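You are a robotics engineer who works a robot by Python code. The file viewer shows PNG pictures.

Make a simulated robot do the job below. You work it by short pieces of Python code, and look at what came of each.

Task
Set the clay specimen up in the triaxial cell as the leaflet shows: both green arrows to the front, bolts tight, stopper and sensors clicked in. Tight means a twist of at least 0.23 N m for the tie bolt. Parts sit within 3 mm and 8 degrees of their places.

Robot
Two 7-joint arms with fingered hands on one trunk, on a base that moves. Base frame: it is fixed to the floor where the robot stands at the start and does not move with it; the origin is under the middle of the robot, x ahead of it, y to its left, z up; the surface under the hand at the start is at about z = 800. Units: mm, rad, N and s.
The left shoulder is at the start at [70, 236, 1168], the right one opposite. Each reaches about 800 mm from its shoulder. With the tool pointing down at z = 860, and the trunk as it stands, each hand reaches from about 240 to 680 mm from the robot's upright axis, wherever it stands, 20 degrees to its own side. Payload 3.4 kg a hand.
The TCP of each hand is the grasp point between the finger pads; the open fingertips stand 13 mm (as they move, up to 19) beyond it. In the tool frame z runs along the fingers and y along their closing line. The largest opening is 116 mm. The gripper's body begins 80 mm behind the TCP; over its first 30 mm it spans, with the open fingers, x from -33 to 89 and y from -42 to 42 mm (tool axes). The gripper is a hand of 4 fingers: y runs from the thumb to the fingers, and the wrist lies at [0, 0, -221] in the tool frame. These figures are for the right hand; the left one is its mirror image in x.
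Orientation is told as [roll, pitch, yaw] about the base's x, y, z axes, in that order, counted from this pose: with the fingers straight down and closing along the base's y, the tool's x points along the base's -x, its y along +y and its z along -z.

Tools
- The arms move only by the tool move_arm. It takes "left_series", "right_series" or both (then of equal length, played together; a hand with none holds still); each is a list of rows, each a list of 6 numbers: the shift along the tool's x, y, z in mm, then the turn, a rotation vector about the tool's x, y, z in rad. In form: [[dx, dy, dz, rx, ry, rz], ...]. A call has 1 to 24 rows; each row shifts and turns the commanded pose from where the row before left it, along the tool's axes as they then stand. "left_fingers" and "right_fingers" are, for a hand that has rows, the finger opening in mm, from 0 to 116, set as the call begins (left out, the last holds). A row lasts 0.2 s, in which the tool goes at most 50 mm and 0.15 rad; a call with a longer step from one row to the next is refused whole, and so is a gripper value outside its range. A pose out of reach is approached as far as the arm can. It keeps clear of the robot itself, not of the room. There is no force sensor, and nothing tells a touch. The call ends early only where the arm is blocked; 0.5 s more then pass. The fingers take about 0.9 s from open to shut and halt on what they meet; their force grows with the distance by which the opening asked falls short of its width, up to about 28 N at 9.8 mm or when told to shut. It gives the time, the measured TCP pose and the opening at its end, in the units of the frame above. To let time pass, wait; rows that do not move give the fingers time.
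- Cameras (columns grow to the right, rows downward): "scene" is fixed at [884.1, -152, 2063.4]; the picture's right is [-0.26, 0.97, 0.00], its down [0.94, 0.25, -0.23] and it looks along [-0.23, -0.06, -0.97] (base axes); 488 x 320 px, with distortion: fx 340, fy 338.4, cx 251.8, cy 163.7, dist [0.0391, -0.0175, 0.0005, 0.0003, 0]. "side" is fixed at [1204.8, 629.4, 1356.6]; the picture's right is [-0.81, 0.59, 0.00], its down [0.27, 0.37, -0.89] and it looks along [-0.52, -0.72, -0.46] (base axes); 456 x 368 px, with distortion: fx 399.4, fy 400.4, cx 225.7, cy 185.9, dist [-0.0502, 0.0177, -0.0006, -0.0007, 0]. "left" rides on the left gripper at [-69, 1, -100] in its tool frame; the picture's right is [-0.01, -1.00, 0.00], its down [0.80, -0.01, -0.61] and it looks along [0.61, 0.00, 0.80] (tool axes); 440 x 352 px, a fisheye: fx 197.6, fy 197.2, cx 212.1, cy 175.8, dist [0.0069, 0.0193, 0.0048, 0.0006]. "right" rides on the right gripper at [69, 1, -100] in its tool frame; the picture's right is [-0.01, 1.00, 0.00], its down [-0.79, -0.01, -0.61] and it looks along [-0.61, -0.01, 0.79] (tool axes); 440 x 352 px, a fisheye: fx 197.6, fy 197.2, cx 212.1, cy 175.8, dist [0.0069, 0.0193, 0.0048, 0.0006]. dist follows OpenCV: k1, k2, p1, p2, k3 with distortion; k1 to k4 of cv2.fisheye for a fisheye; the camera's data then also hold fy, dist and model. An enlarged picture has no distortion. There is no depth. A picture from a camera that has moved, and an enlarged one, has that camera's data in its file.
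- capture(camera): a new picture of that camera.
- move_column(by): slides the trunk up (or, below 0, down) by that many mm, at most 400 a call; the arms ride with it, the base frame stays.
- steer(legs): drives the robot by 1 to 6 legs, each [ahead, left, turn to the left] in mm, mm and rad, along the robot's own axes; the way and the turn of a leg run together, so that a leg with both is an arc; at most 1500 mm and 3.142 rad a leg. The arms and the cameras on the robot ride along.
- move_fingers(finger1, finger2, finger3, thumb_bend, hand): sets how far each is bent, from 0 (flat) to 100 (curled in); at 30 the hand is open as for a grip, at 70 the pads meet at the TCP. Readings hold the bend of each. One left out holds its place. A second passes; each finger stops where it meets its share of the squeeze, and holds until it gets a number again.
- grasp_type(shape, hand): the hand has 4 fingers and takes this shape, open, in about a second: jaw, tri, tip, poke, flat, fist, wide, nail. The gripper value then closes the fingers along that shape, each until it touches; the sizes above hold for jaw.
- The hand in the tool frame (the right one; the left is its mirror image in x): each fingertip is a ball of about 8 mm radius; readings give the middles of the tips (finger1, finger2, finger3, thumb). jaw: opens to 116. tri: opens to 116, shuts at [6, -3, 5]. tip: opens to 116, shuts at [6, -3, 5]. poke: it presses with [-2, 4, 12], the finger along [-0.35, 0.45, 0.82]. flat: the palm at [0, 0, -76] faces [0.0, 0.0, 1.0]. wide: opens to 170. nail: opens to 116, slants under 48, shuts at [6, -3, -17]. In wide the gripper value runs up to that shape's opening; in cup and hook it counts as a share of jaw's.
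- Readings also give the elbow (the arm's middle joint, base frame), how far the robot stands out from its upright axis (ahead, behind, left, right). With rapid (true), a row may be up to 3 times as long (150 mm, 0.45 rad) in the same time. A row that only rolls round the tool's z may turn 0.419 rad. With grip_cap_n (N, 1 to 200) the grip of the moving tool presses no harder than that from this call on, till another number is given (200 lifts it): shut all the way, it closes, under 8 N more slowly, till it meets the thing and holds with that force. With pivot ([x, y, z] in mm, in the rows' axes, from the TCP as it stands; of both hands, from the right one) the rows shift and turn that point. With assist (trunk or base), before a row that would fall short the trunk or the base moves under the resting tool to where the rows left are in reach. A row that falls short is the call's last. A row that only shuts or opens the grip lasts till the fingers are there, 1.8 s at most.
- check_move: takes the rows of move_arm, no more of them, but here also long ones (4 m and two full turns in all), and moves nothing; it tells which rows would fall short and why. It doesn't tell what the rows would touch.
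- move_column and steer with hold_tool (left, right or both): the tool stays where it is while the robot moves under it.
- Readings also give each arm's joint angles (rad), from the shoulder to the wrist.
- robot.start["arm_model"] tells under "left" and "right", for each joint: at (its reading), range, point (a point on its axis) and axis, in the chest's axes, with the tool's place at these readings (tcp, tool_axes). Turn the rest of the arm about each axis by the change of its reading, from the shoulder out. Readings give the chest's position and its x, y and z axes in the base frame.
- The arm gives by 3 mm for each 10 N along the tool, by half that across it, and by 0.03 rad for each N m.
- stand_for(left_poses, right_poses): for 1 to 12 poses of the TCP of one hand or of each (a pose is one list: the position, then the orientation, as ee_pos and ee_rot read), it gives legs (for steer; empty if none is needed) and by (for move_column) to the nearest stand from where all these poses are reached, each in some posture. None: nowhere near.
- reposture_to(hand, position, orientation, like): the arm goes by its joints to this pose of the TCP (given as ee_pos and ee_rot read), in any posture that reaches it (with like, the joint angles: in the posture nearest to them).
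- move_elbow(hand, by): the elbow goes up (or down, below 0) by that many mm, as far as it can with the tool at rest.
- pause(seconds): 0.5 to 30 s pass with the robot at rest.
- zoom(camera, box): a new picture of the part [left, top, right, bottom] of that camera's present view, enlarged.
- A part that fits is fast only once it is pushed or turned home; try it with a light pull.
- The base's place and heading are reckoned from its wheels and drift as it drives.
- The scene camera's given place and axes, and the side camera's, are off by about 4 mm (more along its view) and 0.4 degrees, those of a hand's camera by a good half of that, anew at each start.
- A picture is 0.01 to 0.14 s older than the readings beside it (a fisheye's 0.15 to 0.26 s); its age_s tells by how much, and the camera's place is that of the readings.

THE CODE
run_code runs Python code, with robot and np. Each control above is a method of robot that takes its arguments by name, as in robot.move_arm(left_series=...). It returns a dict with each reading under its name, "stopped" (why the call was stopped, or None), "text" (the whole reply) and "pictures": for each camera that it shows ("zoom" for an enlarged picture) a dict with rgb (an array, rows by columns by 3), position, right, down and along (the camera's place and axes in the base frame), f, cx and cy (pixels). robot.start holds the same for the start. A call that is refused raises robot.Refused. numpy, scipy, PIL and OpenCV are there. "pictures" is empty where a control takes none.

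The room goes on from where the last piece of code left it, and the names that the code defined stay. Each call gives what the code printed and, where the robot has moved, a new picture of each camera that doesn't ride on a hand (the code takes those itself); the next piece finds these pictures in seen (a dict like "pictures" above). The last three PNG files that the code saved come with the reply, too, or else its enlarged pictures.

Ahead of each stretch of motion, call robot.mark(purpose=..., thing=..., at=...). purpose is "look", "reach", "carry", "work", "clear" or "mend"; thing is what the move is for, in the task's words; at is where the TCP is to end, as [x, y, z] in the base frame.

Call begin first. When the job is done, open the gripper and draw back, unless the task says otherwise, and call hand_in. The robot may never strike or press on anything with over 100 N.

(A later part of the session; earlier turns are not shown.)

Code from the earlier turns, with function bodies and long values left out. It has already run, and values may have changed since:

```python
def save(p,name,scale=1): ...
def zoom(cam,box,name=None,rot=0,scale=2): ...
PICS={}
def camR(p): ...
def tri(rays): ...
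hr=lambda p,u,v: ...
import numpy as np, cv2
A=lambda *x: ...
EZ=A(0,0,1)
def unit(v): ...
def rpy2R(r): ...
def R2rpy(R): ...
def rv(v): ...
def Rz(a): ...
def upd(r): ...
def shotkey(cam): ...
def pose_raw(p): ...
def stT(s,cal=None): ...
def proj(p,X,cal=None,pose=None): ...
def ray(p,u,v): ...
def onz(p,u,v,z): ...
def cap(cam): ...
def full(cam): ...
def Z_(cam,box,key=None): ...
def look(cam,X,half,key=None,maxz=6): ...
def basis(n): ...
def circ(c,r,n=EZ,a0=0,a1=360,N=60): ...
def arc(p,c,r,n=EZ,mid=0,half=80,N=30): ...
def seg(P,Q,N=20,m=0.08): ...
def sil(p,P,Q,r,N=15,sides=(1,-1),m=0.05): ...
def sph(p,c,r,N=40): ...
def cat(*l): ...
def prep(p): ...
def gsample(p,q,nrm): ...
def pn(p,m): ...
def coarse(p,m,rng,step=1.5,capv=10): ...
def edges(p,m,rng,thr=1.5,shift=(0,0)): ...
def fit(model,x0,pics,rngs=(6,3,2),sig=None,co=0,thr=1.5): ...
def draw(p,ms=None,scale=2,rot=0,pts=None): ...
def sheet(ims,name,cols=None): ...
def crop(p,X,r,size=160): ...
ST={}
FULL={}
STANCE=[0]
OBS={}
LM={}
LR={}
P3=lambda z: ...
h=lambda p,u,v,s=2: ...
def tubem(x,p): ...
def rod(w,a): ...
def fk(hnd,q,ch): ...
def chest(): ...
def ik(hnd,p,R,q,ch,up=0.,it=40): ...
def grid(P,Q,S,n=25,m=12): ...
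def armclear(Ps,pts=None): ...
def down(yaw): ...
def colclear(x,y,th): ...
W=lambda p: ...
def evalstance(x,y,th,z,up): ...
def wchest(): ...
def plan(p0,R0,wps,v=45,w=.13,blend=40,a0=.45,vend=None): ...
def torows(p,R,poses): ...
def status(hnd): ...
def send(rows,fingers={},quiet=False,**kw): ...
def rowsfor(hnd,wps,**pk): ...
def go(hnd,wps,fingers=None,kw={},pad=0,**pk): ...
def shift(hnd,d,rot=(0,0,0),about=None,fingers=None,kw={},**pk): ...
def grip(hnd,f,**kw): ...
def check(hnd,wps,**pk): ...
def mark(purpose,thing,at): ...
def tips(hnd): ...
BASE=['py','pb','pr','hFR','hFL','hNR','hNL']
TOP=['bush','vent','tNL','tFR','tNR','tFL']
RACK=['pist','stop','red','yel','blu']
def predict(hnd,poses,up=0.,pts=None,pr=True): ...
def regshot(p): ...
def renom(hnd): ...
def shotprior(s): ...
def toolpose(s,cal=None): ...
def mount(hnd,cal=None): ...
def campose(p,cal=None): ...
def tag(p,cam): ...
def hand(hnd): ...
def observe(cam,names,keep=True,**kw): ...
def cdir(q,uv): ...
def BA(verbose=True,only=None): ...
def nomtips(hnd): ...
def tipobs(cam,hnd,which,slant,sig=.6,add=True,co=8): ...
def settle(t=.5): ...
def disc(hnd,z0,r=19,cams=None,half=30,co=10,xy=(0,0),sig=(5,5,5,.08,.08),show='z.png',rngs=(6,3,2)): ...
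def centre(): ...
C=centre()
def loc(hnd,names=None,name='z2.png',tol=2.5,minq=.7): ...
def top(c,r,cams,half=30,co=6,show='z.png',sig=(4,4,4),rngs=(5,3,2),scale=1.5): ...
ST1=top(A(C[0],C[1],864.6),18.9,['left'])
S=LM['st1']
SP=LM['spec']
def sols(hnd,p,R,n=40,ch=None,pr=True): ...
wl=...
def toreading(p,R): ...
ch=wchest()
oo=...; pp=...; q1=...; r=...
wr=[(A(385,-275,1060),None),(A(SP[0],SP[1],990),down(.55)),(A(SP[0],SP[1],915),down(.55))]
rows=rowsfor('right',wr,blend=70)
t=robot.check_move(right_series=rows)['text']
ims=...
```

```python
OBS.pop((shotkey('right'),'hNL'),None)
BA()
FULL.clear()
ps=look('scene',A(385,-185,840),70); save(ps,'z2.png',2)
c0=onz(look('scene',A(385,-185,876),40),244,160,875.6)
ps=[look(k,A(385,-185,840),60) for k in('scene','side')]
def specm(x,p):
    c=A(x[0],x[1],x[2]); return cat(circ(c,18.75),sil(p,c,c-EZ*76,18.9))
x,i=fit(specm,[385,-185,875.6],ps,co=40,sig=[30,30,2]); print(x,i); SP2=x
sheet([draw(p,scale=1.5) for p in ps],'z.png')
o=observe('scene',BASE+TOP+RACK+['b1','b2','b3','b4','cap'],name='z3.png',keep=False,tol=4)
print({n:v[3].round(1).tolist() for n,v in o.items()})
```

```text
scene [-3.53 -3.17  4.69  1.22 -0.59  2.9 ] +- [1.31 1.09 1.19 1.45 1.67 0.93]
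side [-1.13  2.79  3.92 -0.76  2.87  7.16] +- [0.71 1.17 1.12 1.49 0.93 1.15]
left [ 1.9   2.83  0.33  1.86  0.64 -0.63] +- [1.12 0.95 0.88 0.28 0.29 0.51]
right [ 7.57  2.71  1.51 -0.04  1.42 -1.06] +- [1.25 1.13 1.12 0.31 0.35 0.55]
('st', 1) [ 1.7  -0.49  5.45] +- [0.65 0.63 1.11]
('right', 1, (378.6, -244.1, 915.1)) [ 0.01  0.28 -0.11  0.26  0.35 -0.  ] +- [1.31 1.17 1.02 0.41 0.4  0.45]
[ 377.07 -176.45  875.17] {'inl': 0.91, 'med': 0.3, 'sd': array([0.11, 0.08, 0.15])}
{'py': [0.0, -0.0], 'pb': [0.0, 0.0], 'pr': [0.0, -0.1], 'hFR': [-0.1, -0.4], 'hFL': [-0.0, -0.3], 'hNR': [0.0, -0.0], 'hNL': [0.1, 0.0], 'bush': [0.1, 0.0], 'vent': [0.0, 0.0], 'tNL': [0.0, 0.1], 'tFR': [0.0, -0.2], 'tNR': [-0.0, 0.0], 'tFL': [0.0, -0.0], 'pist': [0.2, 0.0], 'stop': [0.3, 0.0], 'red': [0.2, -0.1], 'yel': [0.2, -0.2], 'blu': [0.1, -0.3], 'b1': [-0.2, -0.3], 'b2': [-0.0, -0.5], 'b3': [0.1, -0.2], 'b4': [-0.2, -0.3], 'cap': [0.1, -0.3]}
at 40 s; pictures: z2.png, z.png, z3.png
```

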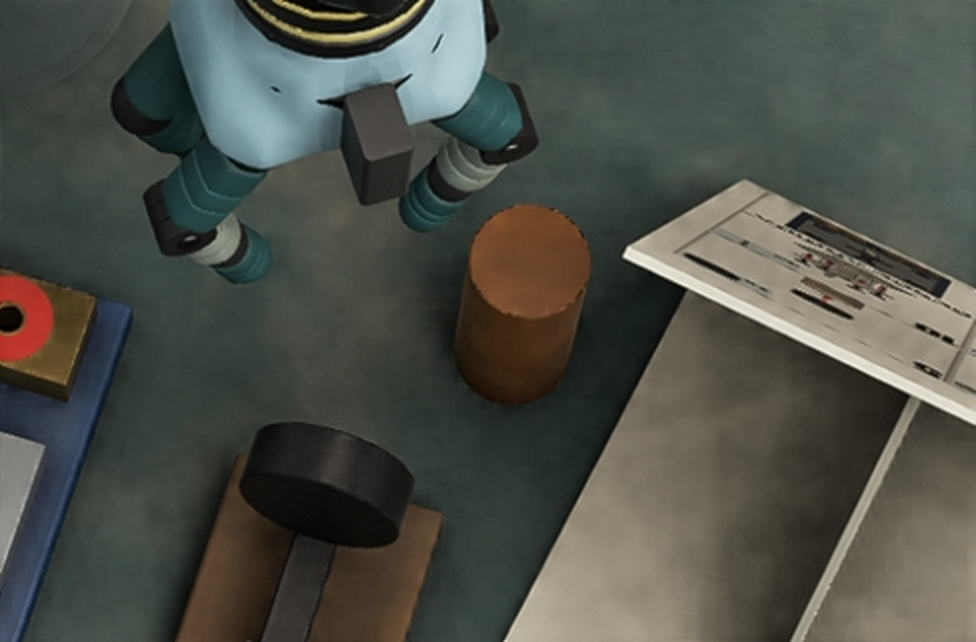

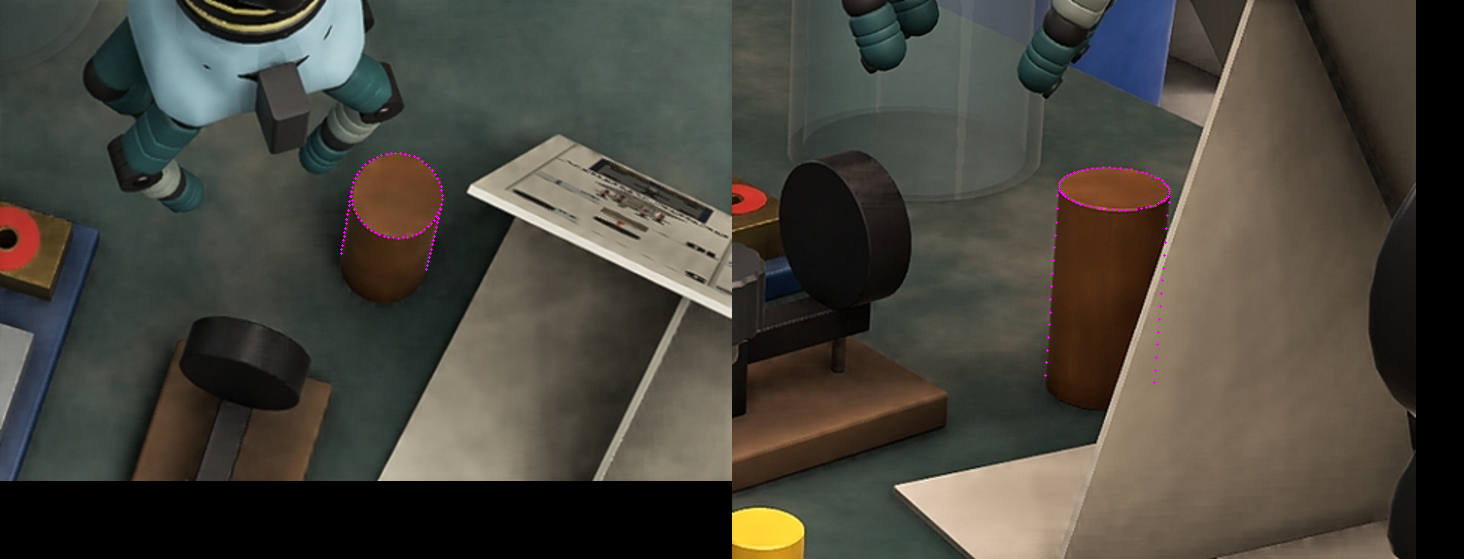

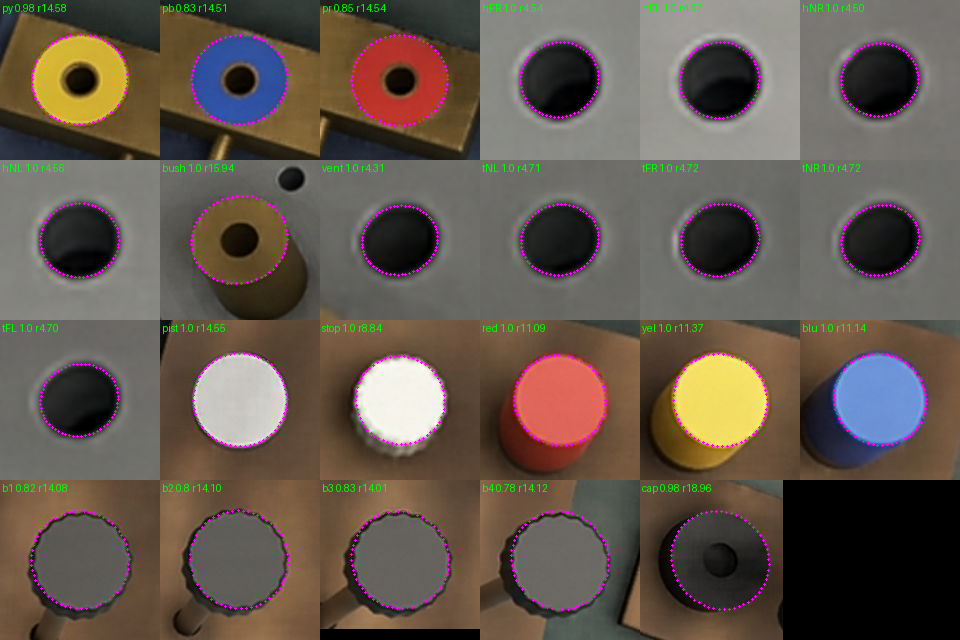

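```python
LM['spec2']=SP2.copy(); LR['spec2']=18.75
e,Q=hand('right'); a=look('scene',e+EZ*120,130); b=look('side',e+EZ*130,160)
def boxm(e,Q,lo,hi):
    l=[]; lo=A(*lo); hi=A(*hi)
    for ax in range(3):
        o=[i for i in range(3) if i!=ax]
        for u in(lo,hi):
            for v in(lo,hi):
                P=lo.copy();P[o[0]]=u[o[0]];P[o[1]]=v[o[1]];P2=P.copy();P2[ax]=hi[ax]; l.append(seg(e+Q@P,e+Q@P2,8,0))
    return cat(*l)
ms=[boxm(e,Q,(-33,-42,-123),(33,42,-76)),cat(circ(e+EZ*150,38),circ(e+EZ*221,58))]
sheet([draw(p,ms,scale=2) for p in(a,b)],'z.png')
el,Ql=hand('left'); c=look('side',el+EZ*130,160)
save(c,'z2.png',2)
PICS['ha'],PICS['hb'],PICS['hc']=a,b,c
```

```text
at 40 s; pictures: z.png, z2.png
```

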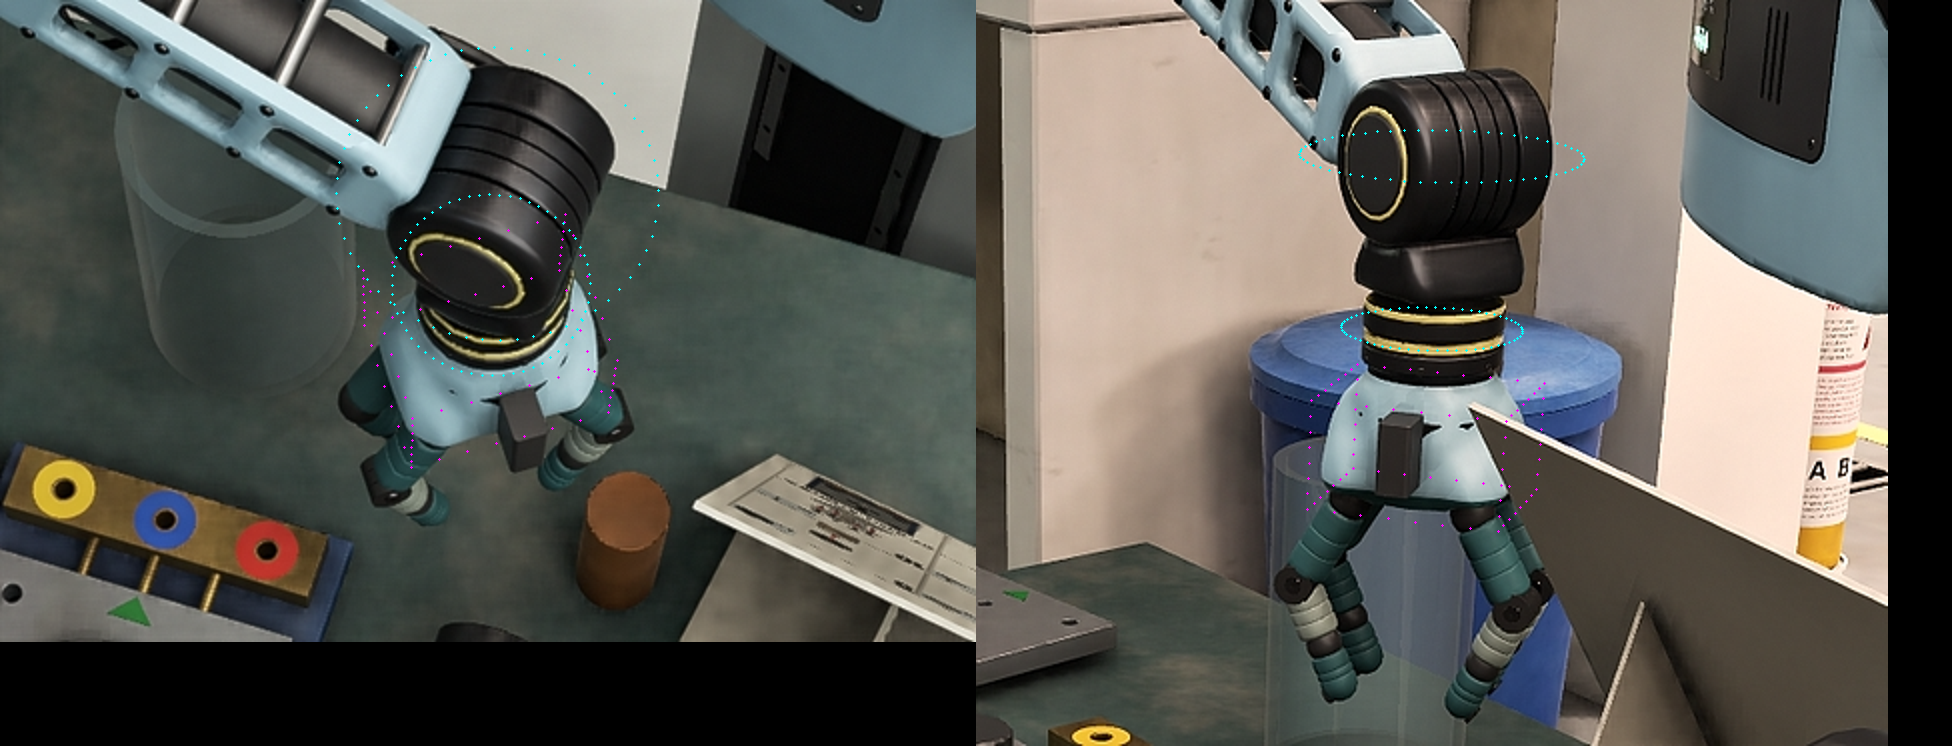

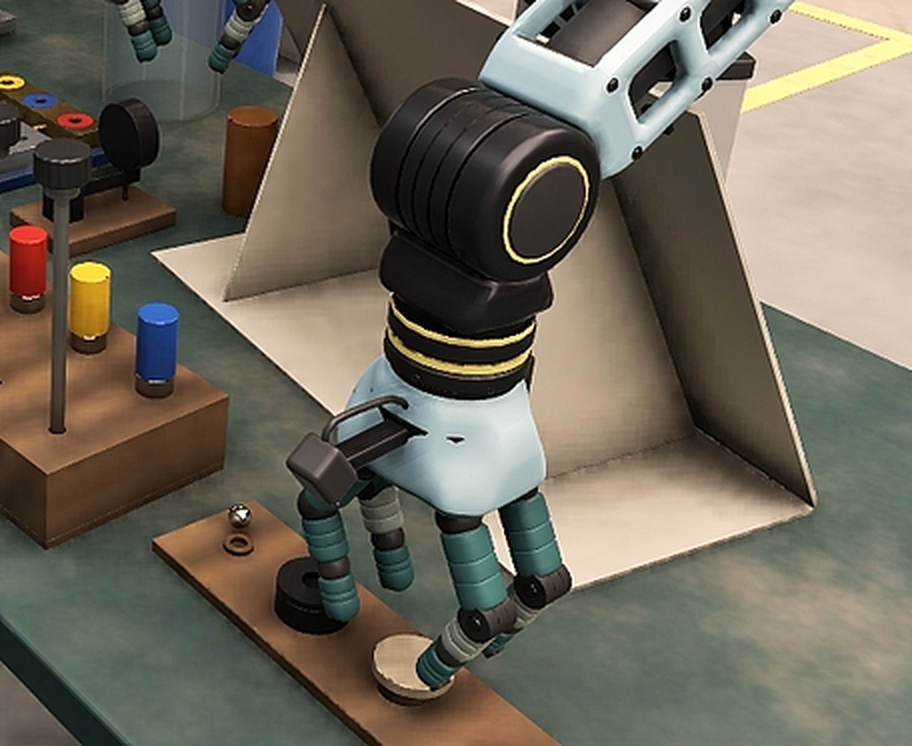

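```python
for n,pa,pb in [('top front L',(514,432),(1379-976,428)),('top front R',(543,424),(1412-976,429)),('bot front L',(513,472),(1379-976,494)),('bot front R',(539,465),(1412-976,497))]:
    X,er=tri([h(a,*pa),h(b,*pb)]); print(n,Q.T@(X-e),np.round(er,1))
# leaflet right edge, exactly
a2=look('scene',A(380,-133,940),130); 
print('leaf corner',tri([h(a,695,503),h(b,1469-976,407)]))
print('leaf bottom',onz(a,777/2,455/2,800))
g=[look(k,A(485,-245,845),55) for k in('scene','side','right')]
sheet([draw(p,[],scale=2) for p in g[:2]],'z.png'); PICS['g']=g
```

```text
top front L [ -48.99   -6.26 -119.53] [1.2 1.2]
top front R [ -48.76    6.6  -120.07] [0. 0.]
bot front L [-53.02  -5.37 -92.25] [0.6 0.6]
bot front R [-52.26   7.08 -91.73] [2.1 2.1]
leaf corner (array([ 448.35, -149.12, 1063.15]), [0.7162633268594634, 0.7162633268594188])
leaf bottom [ 299.4  -115.34  800.  ]
at 40 s; pictures: z.png
```

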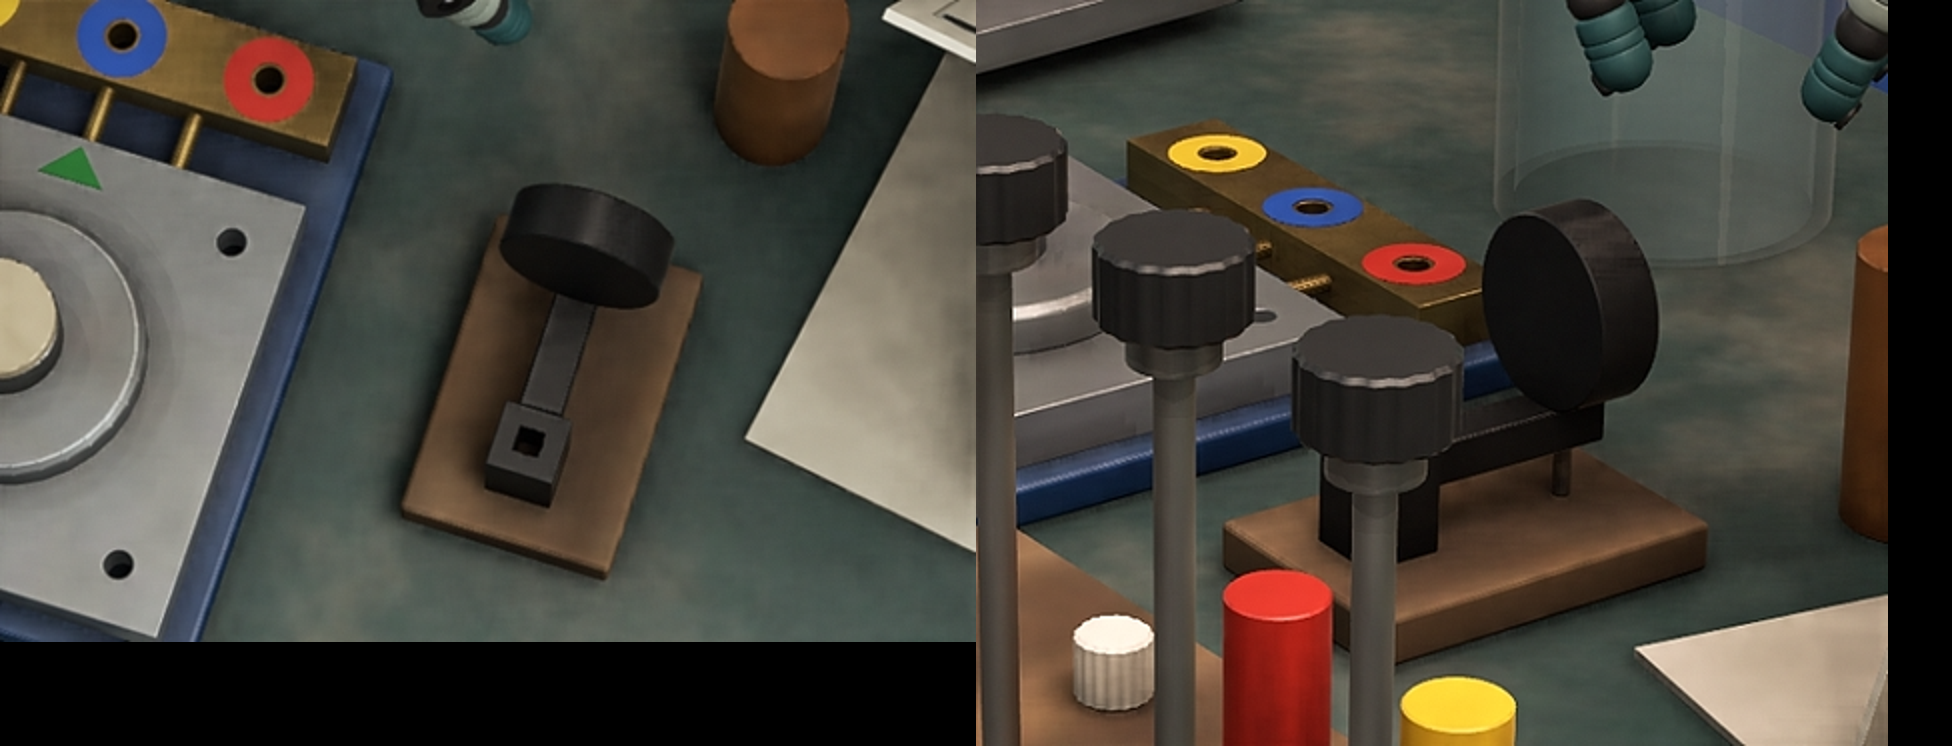

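```python
g=PICS['g']
print('dial back top?',tri([h(g[0],580,268),h(g[1],1543-976,305)]),'stem tip',onz(g[1],(1561-976)/2,494/2,811))
print('sleeve top',[onz(g[0],u/2,v/2,840) for u,v in((503,400),(571,419),(553,484),(486,464),(529,440))])
def dialm(x,p):
    n=A(np.cos(x[3]),np.sin(x[3]),0); c=x[:3]
    return cat(circ(c+n*x[5]/2,x[4],n),arc(p,c-n*x[5]/2,x[4],n,half=75)) if (campose(p)[1]-c)@n>0 else cat(circ(c-n*x[5]/2,x[4],n),arc(p,c+n*x[5]/2,x[4],n,half=75))
x,i=fit(dialm,[455,-243,861,0,26,18],g,co=10,sig=[9,9,9,.1,3,3]); print(x,i); DIAL=x
sheet([draw(p,scale=1.3) for p in g],'z.png')
lib=r'''
def handpts(hnd,gap,shape='jaw'):
    """spheres (x,y,z,r) in the tool frame"""
    S=[]; g=gap/2+8; ky=np.interp(g,[8,27,66],[50,58,70]); kz=np.interp(g,[8,27,66],[-36,-39,-45])
    for x in(19,-19):
        for s in(1,-1):
            for t in np.linspace(0,1,7): S.append([x,s*(g+(ky-g)*t),5+(kz-5)*t,8+3*t]); S.append([x,s*(ky+(32-ky)*t),kz+(-78-kz)*t,11])
    for x in np.linspace(-23,23,5):
        for y in np.linspace(-32,32,6):
            for z in(-86,-100,-113): S.append([x,y,z,10])
    for z in(-99,-106,-113): S+= [[-45,0,z,9],[-36,0,z,9]]
    for x in(35,45,55): S.append([x,0,-108,11])
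    S.append([73,0,-104,21])
    for z in np.linspace(-130,-190,6): S.append([0,0,z,33 if z>-170 else 40])
    S.append([0,0,-221,50]); S=np.array(S,float)
    if hnd=='left': S[:,0]*=-1
    return S
def hclear(hnd,gap,e,Q,pts,S=None):
    S=handpts(hnd,gap) if S is None else S
    X=S[:,:3]@Q.T+e; d=np.linalg.norm(X[:,None]-pts[None],axis=2)-S[:,3:]; i=np.unravel_index(d.argmin(),d.shape); return round(float(d.min()),1),S[i[0],:3].round().tolist()
def cylpts(c,r,h,n=EZ,N=24,M=8): return np.vstack([circ(np.asarray(c,float)-unit(n)*z,r,n,N=N)[0] for z in np.linspace(0,h,M)]+[circ(c,r/2,n,N=8)[0]])
'''
open('lib6.py','w').write(lib); exec(lib)
LEAFE=grid(A(449,-149,1064),A(471,-47,1064),A(297,-115,800),12,60)
LEAF=grid(A(449,-149,1064),A(538,261,1064),A(297,-115,800),60,25)
OB={'leaf':LEAFE,'dial':cylpts(DIAL[:3]+A(9,0,0),26,18,A(1,0,0),M=3),'tube':cylpts(A(284.5,-380,959.5),52,160)}
def tilted(yaw,az,t):
    """wrist leans by t toward azimuth az"""
    return rv(t*A(-np.sin(az),np.cos(az),0))@down(yaw)
for yaw in(1.2,1.35,1.5):
  for t in(.2,.3,.4):
    Q_=tilted(yaw,yaw+np.pi,t); e_=A(SP2[0],SP2[1],856)-Q_@A(0,0,4)
    q,er,Ps=ik('right',e_,Q_,A(*ST['right_joint angles']),wchest(),it=14)
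    print(yaw,t,{k:hclear('right',38,e_,Q_,v) for k,v in OB.items()},round(er,1),q)
```

```text
dial back top? (array([ 469.2 , -220.31,  868.59]), [0.1918587806670456, 0.19185878066711773]) stem tip [ 458.21 -223.31  811.  ]
sleeve top [array([ 507.5 , -234.36,  840.  ]), array([ 508.18, -212.24,  840.  ]), array([ 530.09, -212.49,  840.  ]), array([ 529.04, -234.31,  840.  ]), array([ 518.11, -223.26,  840.  ])]
[ 455.35 -242.34  862.89    0.02   25.41   19.2 ] {'inl': 0.11, 'med': 0.6, 'sd': array([0.15, 0.1 , 0.17, 0.01, 0.09, 0.25])}
1.2 0.2 {'leaf': (10.3, [-45.0, 0.0, -99.0]), 'dial': (16.6, [19.0, -58.0, -39.0]), 'tube': (58.8, [73.0, 0.0, -104.0])} 0.0 [ 1.47 -0.05 -2.04  1.94 -1.92  0.99  1.92]
1.2 0.3 {'leaf': (15.1, [-19.0, 42.0, -17.0]), 'dial': (16.5, [19.0, -58.0, -39.0]), 'tube': (49.5, [73.0, 0.0, -104.0])} 0.0 [ 1.47  0.02 -2.06  1.99 -2.01  0.89  1.94]
1.2 0.4 {'leaf': (17.5, [-19.0, 42.0, -17.0]), 'dial': (16.8, [19.0, -58.0, -39.0]), 'tube': (42.7, [73.0, 0.0, -104.0])} 0.0 [ 1.45  0.09 -2.09  2.04 -2.1   0.78  1.96]
1.35 0.2 {'leaf': (10.8, [-45.0, 0.0, -99.0]), 'dial': (13.2, [19.0, -58.0, -39.0]), 'tube': (61.9, [73.0, 0.0, -104.0])} 0.0 [ 1.48 -0.05 -2.04  1.92 -1.87  0.97  1.73]
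1.35 0.3 {'leaf': (20.7, [-19.0, 37.0, -10.0]), 'dial': (11.2, [19.0, -58.0, -39.0]), 'tube': (53.0, [73.0, 0.0, -104.0])} 0.0 [ 1.47  0.02 -2.06  1.97 -1.92  0.87  1.72]
1.35 0.4 {'leaf': (22.3, [-19.0, 37.0, -10.0]), 'dial': (10.1, [19.0, -58.0, -39.0]), 'tube': (46.5, [73.0, 0.0, -104.0])} 0.0 [ 1.46  0.09 -2.08  2.   -1.97  0.75  1.71]
1.5 0.2 {'leaf': (11.9, [-45.0, 0.0, -99.0]), 'dial': (13.9, [19.0, -58.0, -39.0]), 'tube': (67.9, [73.0, 0.0, -104.0])} 0.0 [ 1.48 -0.06 -2.04  1.9  -1.81  0.96  1.54]
1.5 0.3 {'leaf': (22.2, [-45.0, 0.0, -99.0]), 'dial': (10.3, [19.0, -58.0, -39.0]), 'tube': (60.2, [73.0, 0.0, -104.0])} 0.0 [ 1.47  0.02 -2.05  1.93 -1.83  0.86  1.5 ]
1.5 0.4 {'leaf': (26.9, [-19.0, 32.0, -2.0]), 'dial': (7.2, [19.0, -58.0, -39.0]), 'tube': (54.9, [73.0, 0.0, -104.0])} 0.0 [ 1.47  0.09 -2.07  1.96 -1.83  0.74  1.45]
at 40 s; pictures: z.png
```

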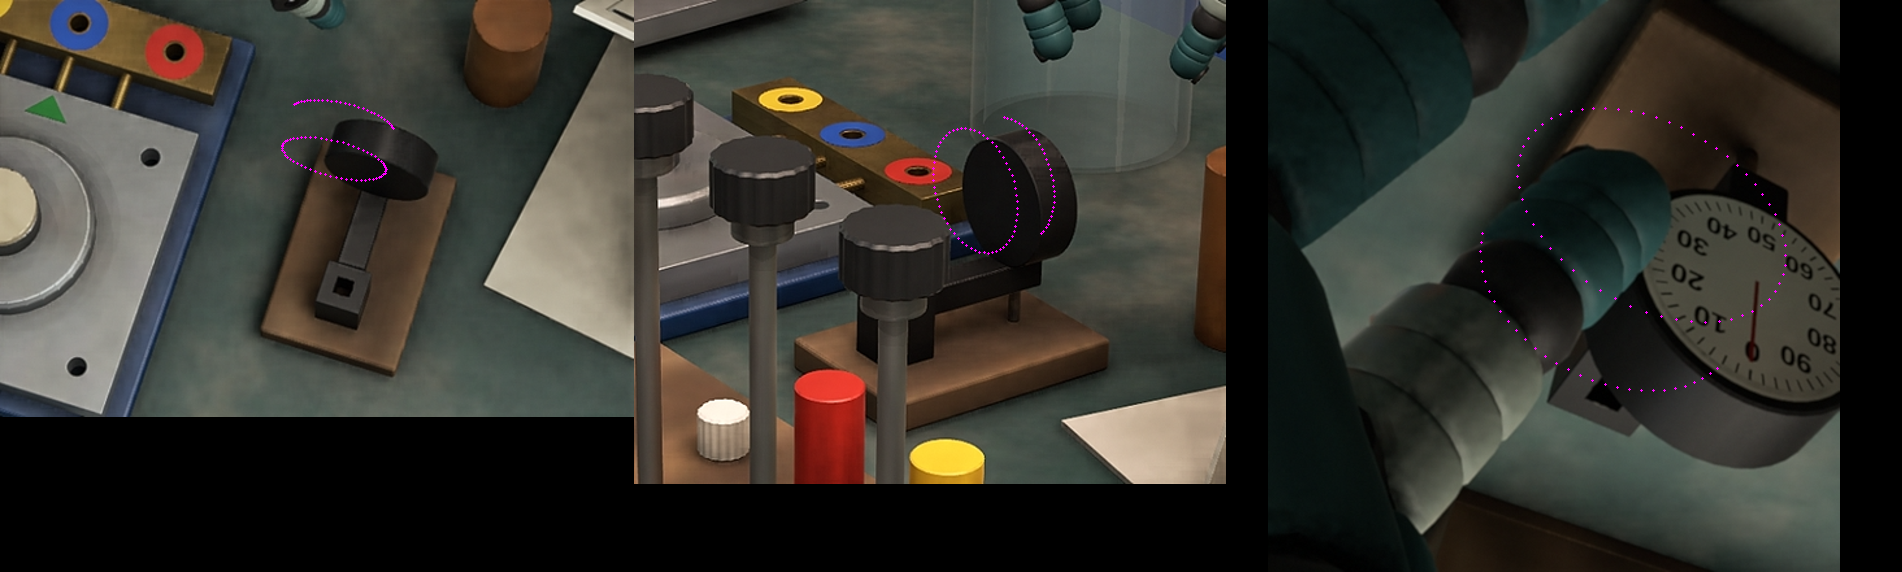

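```python
x,i=fit(dialm,[459.5,-223.5,862,0,26,18],g,co=8,sig=[9,9,9,.1,3,3]); print(x,i); DIAL=x
sheet([draw(p,scale=1.3) for p in g],'z.png')
OB['dial']=cylpts(DIAL[:3]+A(9.5,0,0),26,19,A(1,0,0),M=3)
for yaw in(1.2,1.35,1.5):
  for t in(.25,.35):
   for zc in(858,862):
    Q_=tilted(yaw,yaw+np.pi,t); e_=A(SP2[0],SP2[1],zc)-Q_@A(0,0,4)
    print(yaw,t,zc,{k:hclear('right',34,e_,Q_,v) for k,v in OB.items()})
```

```text
[ 460.92 -220.09  866.63   -0.06   25.27   18.16] {'inl': 0.8, 'med': 0.25, 'sd': array([0.05, 0.07, 0.06, 0.  , 0.06, 0.08])}
1.2 0.25 858 {'leaf': (14.0, [-19.0, 41.0, -17.0]), 'dial': (17.7, [-19.0, -57.0, -39.0]), 'tube': (54.1, [73.0, 0.0, -104.0])}
1.2 0.25 862 {'leaf': (13.9, [-19.0, 41.0, -17.0]), 'dial': (20.2, [-19.0, -57.0, -39.0]), 'tube': (54.5, [73.0, 0.0, -104.0])}
1.2 0.35 858 {'leaf': (16.4, [-19.0, 41.0, -17.0]), 'dial': (17.3, [-19.0, -57.0, -39.0]), 'tube': (45.7, [73.0, 0.0, -104.0])}
1.2 0.35 862 {'leaf': (16.3, [-19.0, 41.0, -17.0]), 'dial': (19.9, [-19.0, -57.0, -39.0]), 'tube': (45.7, [73.0, 0.0, -104.0])}
1.35 0.25 858 {'leaf': (16.3, [-45.0, 0.0, -99.0]), 'dial': (14.0, [19.0, -57.0, -39.0]), 'tube': (57.4, [73.0, 0.0, -104.0])}
1.35 0.25 862 {'leaf': (17.1, [-45.0, 0.0, -99.0]), 'dial': (14.7, [19.0, -57.0, -39.0]), 'tube': (57.8, [73.0, 0.0, -104.0])}
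1.35 0.35 858 {'leaf': (21.6, [-19.0, 36.0, -10.0]), 'dial': (14.9, [19.0, -57.0, -39.0]), 'tube': (49.3, [73.0, 0.0, -104.0])}
1.35 0.35 862 {'leaf': (21.0, [-19.0, 36.0, -10.0]), 'dial': (15.0, [19.0, -57.0, -39.0]), 'tube': (49.3, [73.0, 0.0, -104.0])}
1.5 0.25 858 {'leaf': (17.3, [-45.0, 0.0, -99.0]), 'dial': (8.8, [19.0, -57.0, -39.0]), 'tube': (64.0, [73.0, 0.0, -104.0])}
1.5 0.25 862 {'leaf': (18.1, [-45.0, 0.0, -99.0]), 'dial': (10.0, [19.0, -57.0, -39.0]), 'tube': (64.3, [73.0, 0.0, -104.0])}
1.5 0.35 858 {'leaf': (26.5, [-19.0, 30.0, -2.0]), 'dial': (8.8, [19.0, -57.0, -39.0]), 'tube': (57.1, [73.0, 0.0, -104.0])}
1.5 0.35 862 {'leaf': (25.6, [-19.0, 30.0, -2.0]), 'dial': (9.3, [19.0, -57.0, -39.0]), 'tube': (57.1, [73.0, 0.0, -104.0])}
at 40 s; pictures: z.png
```

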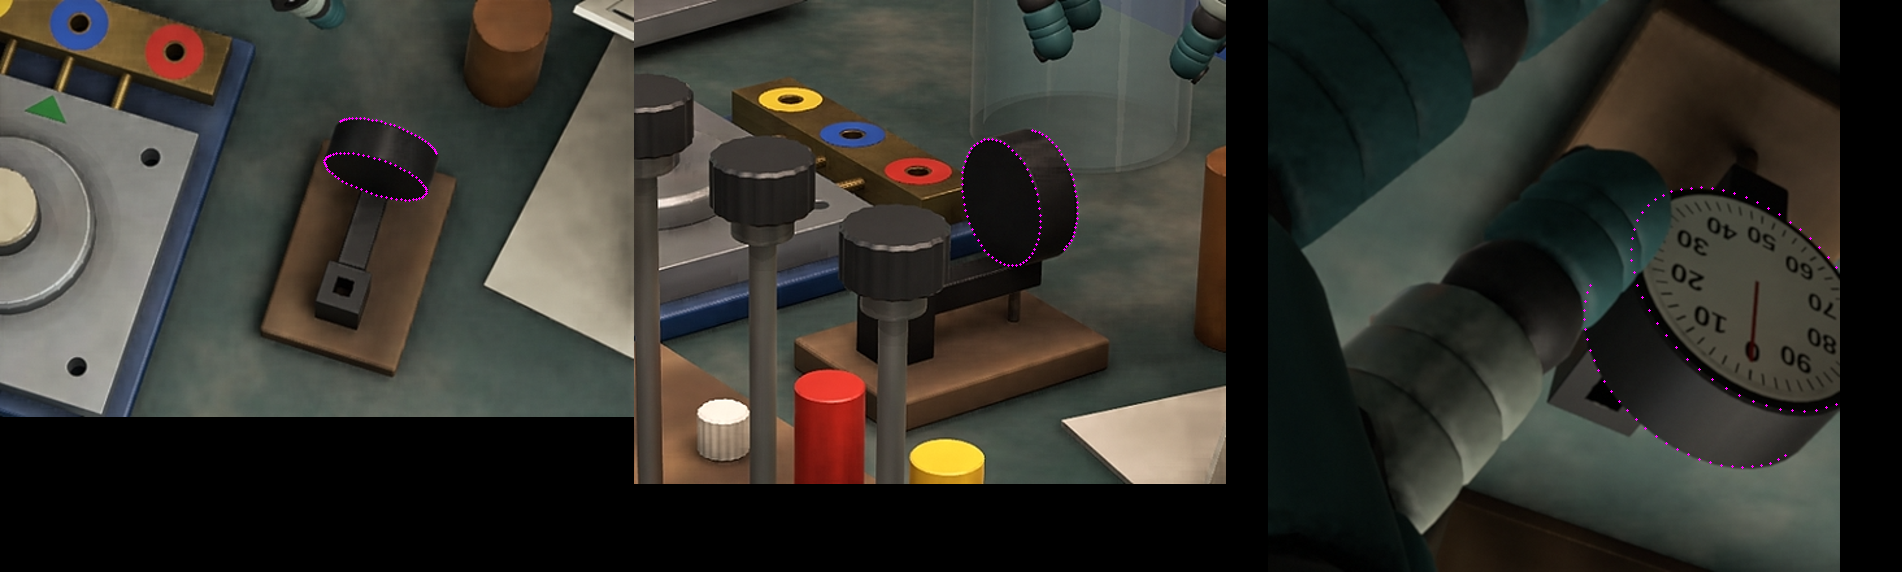

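```python
def pathclear(hnd,gap,poses,obs):
    S=handpts(hnd,gap); return {k:min(hclear(hnd,gap,e,Q,v,S) for e,Q in poses) for k,v in obs.items()}
OB['spec']=cylpts(SP2,19,76,M=16)
QG=tilted(1.28,1.28+np.pi,.25); eG=A(SP2[0],SP2[1],860)-QG@A(0,0,4)
pre=eG+A(0,-4,40)
wr=[(pre+A(-2,-25,6),QG),(pre,QG)]
ps=plan(*hand('right'),wr,v=6,w=.03); print(pathclear('right',40,ps,OB))
ps2=plan(pre,QG,[(eG+A(0,0,20),QG),(eG,QG)],v=3); print(pathclear('right',40,ps2,OB))
mark('reach','clay specimen',eG)
check('right',wr,v=25)
go('right',wr,v=25); settle()
o=observe('right',['spec2']+BASE,name='z.png',tol=3); o=observe('scene',['spec2'],name=None,tol=3)
sheet([draw(cap('right'),[],scale=2),draw(look('scene',hand('right')[0]+EZ*60,110),[],scale=2)],'z3.png')
```

```text
{'leaf': (18.2, [-19.0, 28.0, 5.0]), 'dial': (35.2, [-19.0, -33.0, -2.0]), 'tube': (38.8, [73.0, 0.0, -104.0]), 'spec': (16.8, [19.0, 28.0, 5.0])}
{'leaf': (15.9, [-19.0, 38.0, -10.0]), 'dial': (16.4, [19.0, -58.0, -39.0]), 'tube': (55.3, [73.0, 0.0, -104.0]), 'spec': (6.4, [19.0, -28.0, 5.0])}
9 rows: every row is in reach
right fingertips at the last pose, as now bent (base frame): [[345.0, -188.0, 894.0], [356.0, -153.0, 903.0], [409.0, -170.0, 903.0], [398.0, -205.0, 895.0]]
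right p [ 378.34 -181.11  903.9 ] rpy [   6. -250. 1275.] gap 40.1 elb [ 315. -509. 1233.] q [ 1.58  0.   -1.98  2.03 -1.82  0.96  1.83] leaf 73 chestz 1241.4 t 42.6
at 43 s; pictures: scene, side, z.png, z3.png
```

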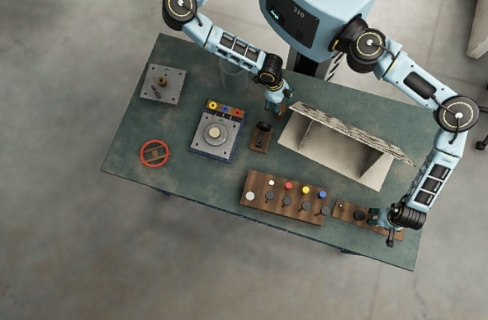

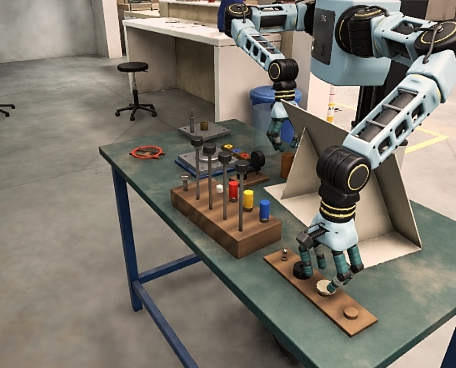

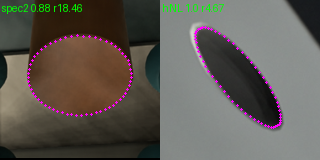

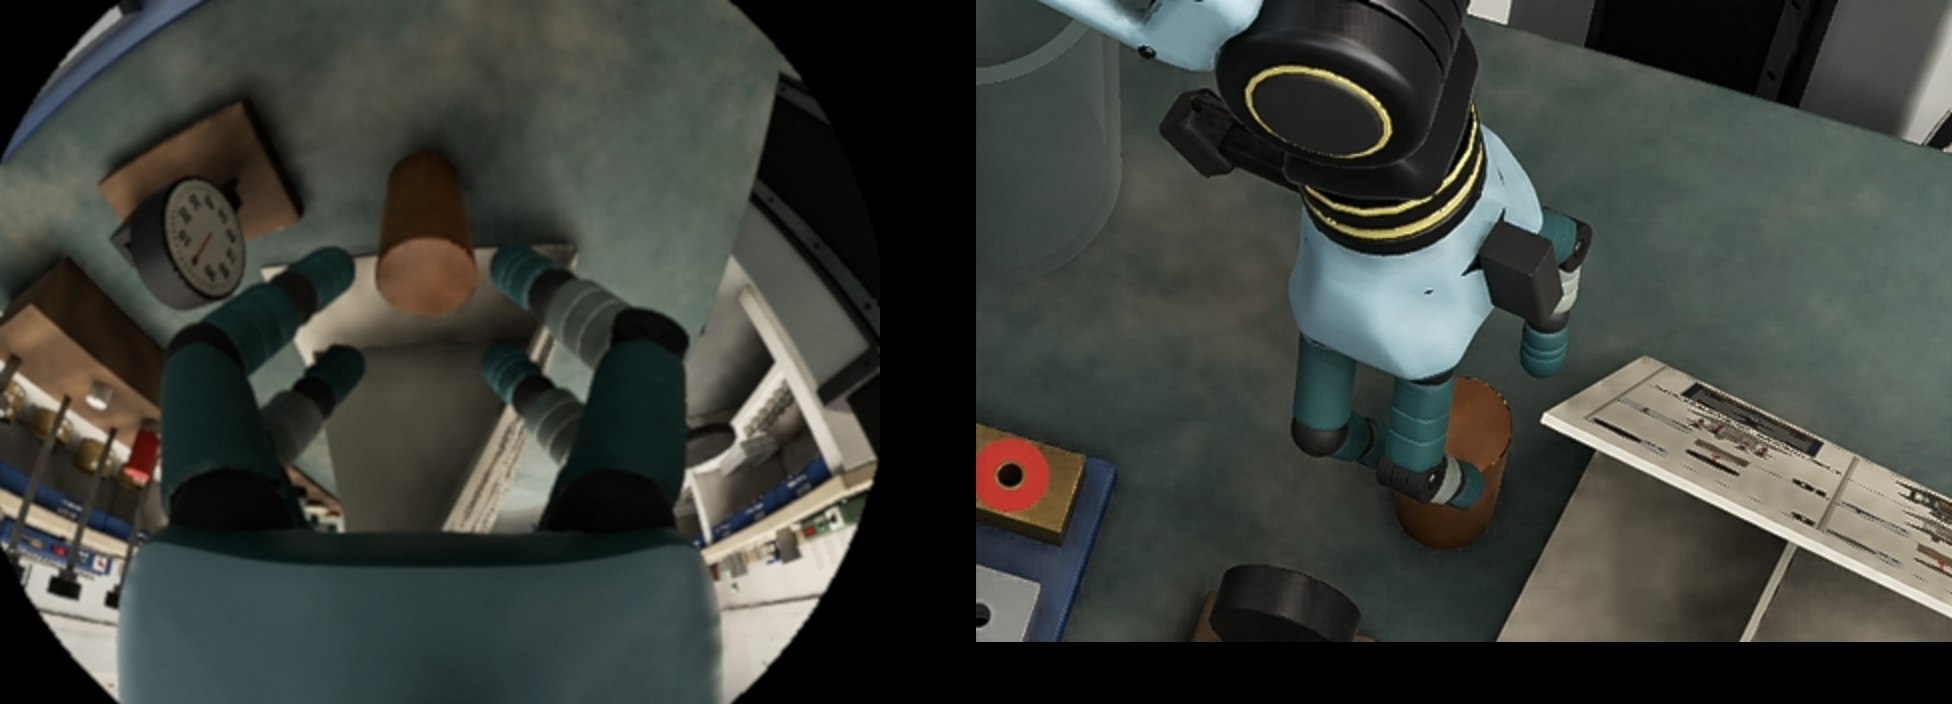

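```python
for k in [k for k in OBS if k[1]=='spec2' or (k[0]==shotkey('right'))]: OBS.pop(k)
LM.pop('spec2')
p=look('right',SP2-EZ*35,48)
def specm2(x,p):
    c=x[:3]; return cat(circ(c,18.5),sil(p,c,c-EZ*76,19.0,N=30),arc(p,c-EZ*75.5,19.0,half=70))
x,i=fit(specm2,SP2,[p],co=5,sig=[4,4,4]); print(x,SP2,i); save_=draw(p,scale=1.5)
eG=A(x[0],x[1],x[2]-15.5)-QG@A(0,0,4.5)
go('right',[(eG+A(0,0,22),QG),(eG,QG)],v=15)
grip('right',0,grip_cap_n=5); settle(); print(ST['right_fingertips'],ST['right_finger_gap'])
p=look('right',SP2-EZ*35,55); x2,i=fit(specm2,x,[p],co=5,sig=[4,4,4]); print(x2,i)
sheet([save_,draw(p,scale=1.5),draw(look('side',SP2-EZ*20,60),[],scale=1.5)],'z.png')
```

```text
[ 377.61 -176.54  875.06] [ 377.07 -176.45  875.17] {'inl': 0.85, 'med': 0.29, 'sd': array([0.04, 0.09, 0.13])}
right p [ 377.42 -176.32  865.3 ] rpy [  -2. -244. 1280.] gap 40.1 elb [ 319. -498. 1210.] q [ 1.5  -0.04 -2.06  1.96 -1.92  0.92  1.85] leaf 58 chestz 1241.4 t 44.4 
right p [ 377.42 -176.42  865.6 ] rpy [  -4. -244. 1278.] gap 21.1 elb [ 319. -497. 1210.] q [ 1.5  -0.04 -2.06  1.96 -1.92  0.92  1.85] leaf 58 chestz 1241.4 t 45.8 
[[18.9, 19.9, 5.5], [-18.8, 17.2, 3.9], [-19.7, -15.2, 4.1], [19.0, -17.8, 5.3]] 19.9
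[ 377.32 -176.13  876.09] {'inl': 0.81, 'med': 0.31, 'sd': array([0.05, 0.1 , 0.1 ])}
at 46 s; pictures: scene, side
```

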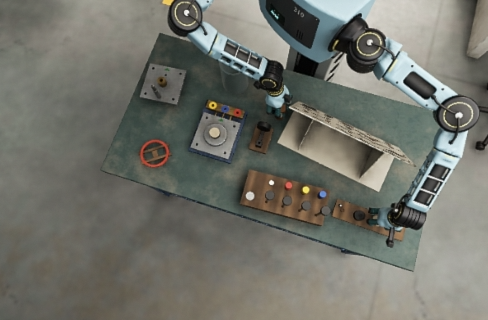

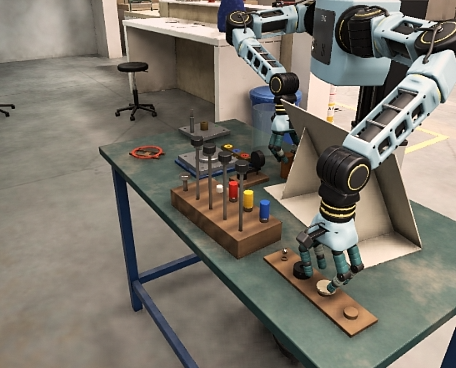

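```python
e,Q=hand('right'); topT=Q.T@(x2-e); axT=Q.T@EZ; print(topT,axT)
C=centre(); tgt=A(C[0]+.4,C[1]-.3,864.6+76+14)-Q@topT
wr=[(e+A(0,-3,30),None),(A(392,-245,968),None),(A(tgt[0]-10,tgt[1]+12,975),None),(tgt,Q)]
ps=plan(e,Q,wr,v=6); print(pathclear('right',20,ps,{k:OB[k] for k in('leaf','dial','tube')}))
print('specimen to dial',min(np.linalg.norm(cylpts(p+R@topT,19,76)[:,None]-OB['dial'][None],axis=2).min() for p,R in ps))
mark('carry','clay specimen',tgt-EZ*14)
go('right',wr,v=32,a0=.3); settle()
loc('right')
def heldcyl(hnd,topT,axT,r,L,cams,half=55,rt=None,co=4,show='z.png',bottom=True,scale=1.4):
    e,Q=hand(hnd); c=e+Q@topT; n0=Q@axT; ps=[look(k,c-n0*L/2,half) for k in cams]
    def m(x,p):
        n=unit(n0+A(x[3],x[4],0)); t=x[:3]; return cat(circ(t,rt or r,n),sil(p,t,t-n*L,r,N=30),*([arc(p,t-n*(L-.5),r,n,half=70)] if bottom else []))
    x,i=fit(m,[*c,0,0],ps,co=co,sig=[4,4,4,.1,.1]); n=unit(n0+A(x[3],x[4],0))
    print('top',x[:3],'bottom',x[:3]-n*L,'axis mrad',n[:2]*1e3,i)
    if show: sheet([draw(p,scale=scale) for p in ps],show)
    return x[:3],n
t_,n_=heldcyl('right',topT,axT,19,76,['right','side'],rt=18.5); print(C,ST1)
```

```text
[ -3.22   0.54 -10.78] [-0.24 -0.   -0.97]
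{'leaf': (15.7, [-45.0, 0.0, -99.0]), 'dial': (19.8, [19.0, -54.0, -38.0]), 'tube': (52.0, [73.0, 0.0, -104.0])}
specimen to dial 34.82765756146435
right p [ 527.31 -393.5   940.1 ] rpy [  -2. -250. 1278.] gap 21.2 elb [ 257. -589. 1240.] q [ 1.59  0.37 -1.86  1.55 -1.38  1.09  0.85] leaf 256 chestz 1241.8 t 49.5 
('right', 1, (525.0, -393.8, 940.2)) [-0.02 -0.46  0.82 -0.09  0.36  0.14] +- [1.08 1.2  0.52 0.16 0.13 0.12]
right p [ 527.13 -393.83  940.78] rpy [  -3. -249. 1279.] gap 20.9 elb [ 257. -590. 1241.] q [ 1.59  0.37 -1.86  1.55 -1.38  1.09  0.85] leaf 256 chestz 1241.8 t 50.0 
top [ 526.72 -394.37  952.45] bottom [ 526.96 -390.99  876.52] axis mrad [ -3.16 -44.41] {'inl': 0.65, 'med': 0.31, 'sd': array([0.05, 0.07, 0.06, 0.  , 0.  ])}
[ 526.98 -391.67  827.72] [ 528.31 -391.66  864.6 ]
at 50 s; pictures: scene, side, z2.png, z.png
```

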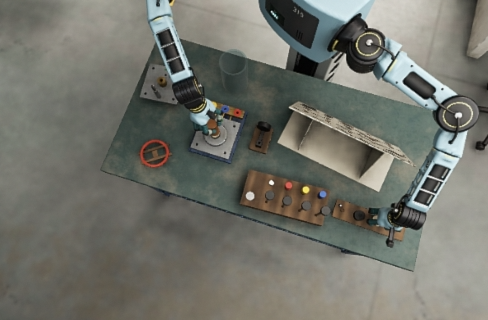

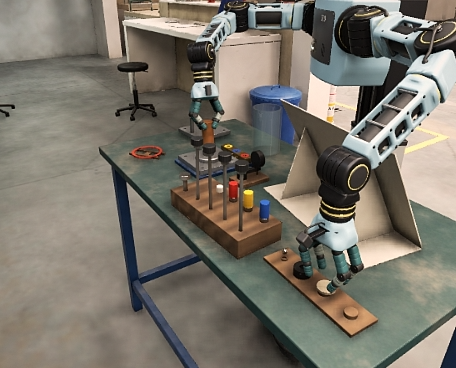

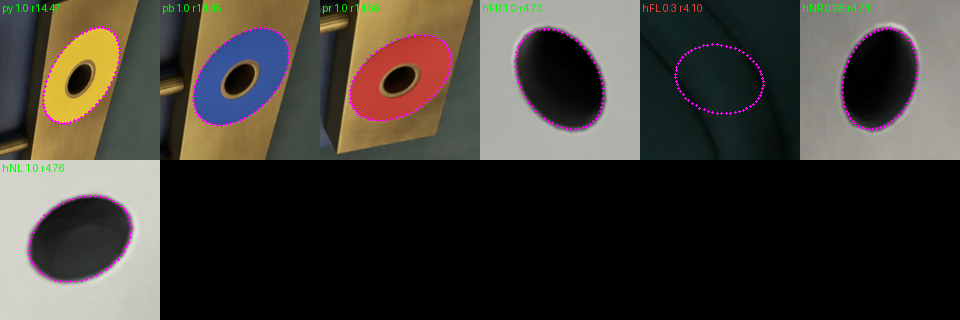

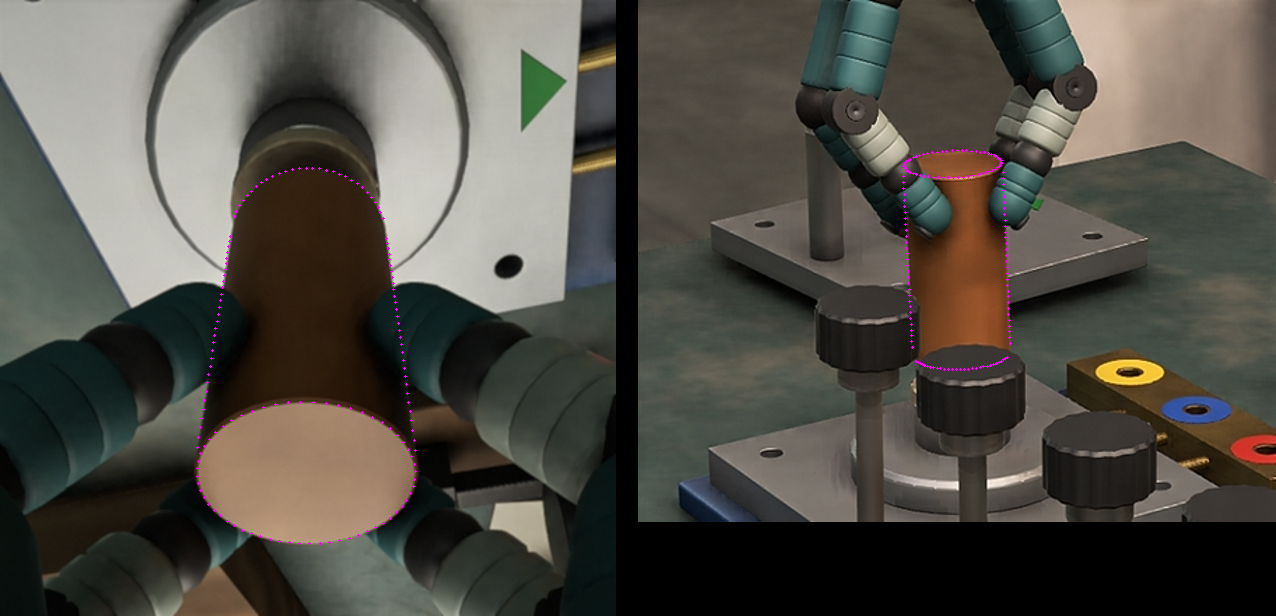

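```python
def align(n,to=EZ):
    c=np.cross(n,to); s=np.linalg.norm(c); return c/max(s,1e-9)*np.arcsin(s)
b_=t_-n_*76; goal=A(C[0]+.3,C[1]-.25,C[2]+36.3)
e,Q=hand('right'); Rr=rv(align(n_)); e1=b_+Rr@(e-b_)+(goal-b_)
topT=Q.T@(t_-e); axT=Q.T@n_
go('right',[(e1+EZ*5,Rr@Q),(e1+EZ*.3,Rr@Q)],v=5,w=.03); settle(); loc('right',name=None)
t_,n_=heldcyl('right',topT,axT,19,76,['right','side'],rt=18.5); print(t_-n_*76-goal)
```

```text
right p [ 528.89 -390.8   929.6 ] rpy [ -13. -211. 1280.] gap 19.9 elb [ 264. -583. 1239.] q [ 1.59  0.33 -1.89  1.54 -1.41  1.09  0.89] leaf 244 chestz 1241.8 t 51.6 
('right', 1, (526.9, -391.2, 929.2)) [-0.43  0.53  0.84  0.12 -0.18  0.26] +- [1.08 1.2  0.51 0.15 0.13 0.12]
right p [ 528.47 -391.93  929.  ] rpy [ -11. -210. 1281.] gap 20.7 elb [ 264. -583. 1239.] q [ 1.59  0.33 -1.89  1.54 -1.41  1.09  0.89] leaf 244 chestz 1241.8 t 52.1 
top [ 528.34 -391.86  940.28] bottom [ 528.28 -391.92  864.28] axis mrad [0.74 0.76] {'inl': 0.6, 'med': 0.31, 'sd': array([0.05, 0.07, 0.06, 0.  , 0.  ])}
[ 1.   -0.    0.25]
at 52 s; pictures: scene, side, z.png
```

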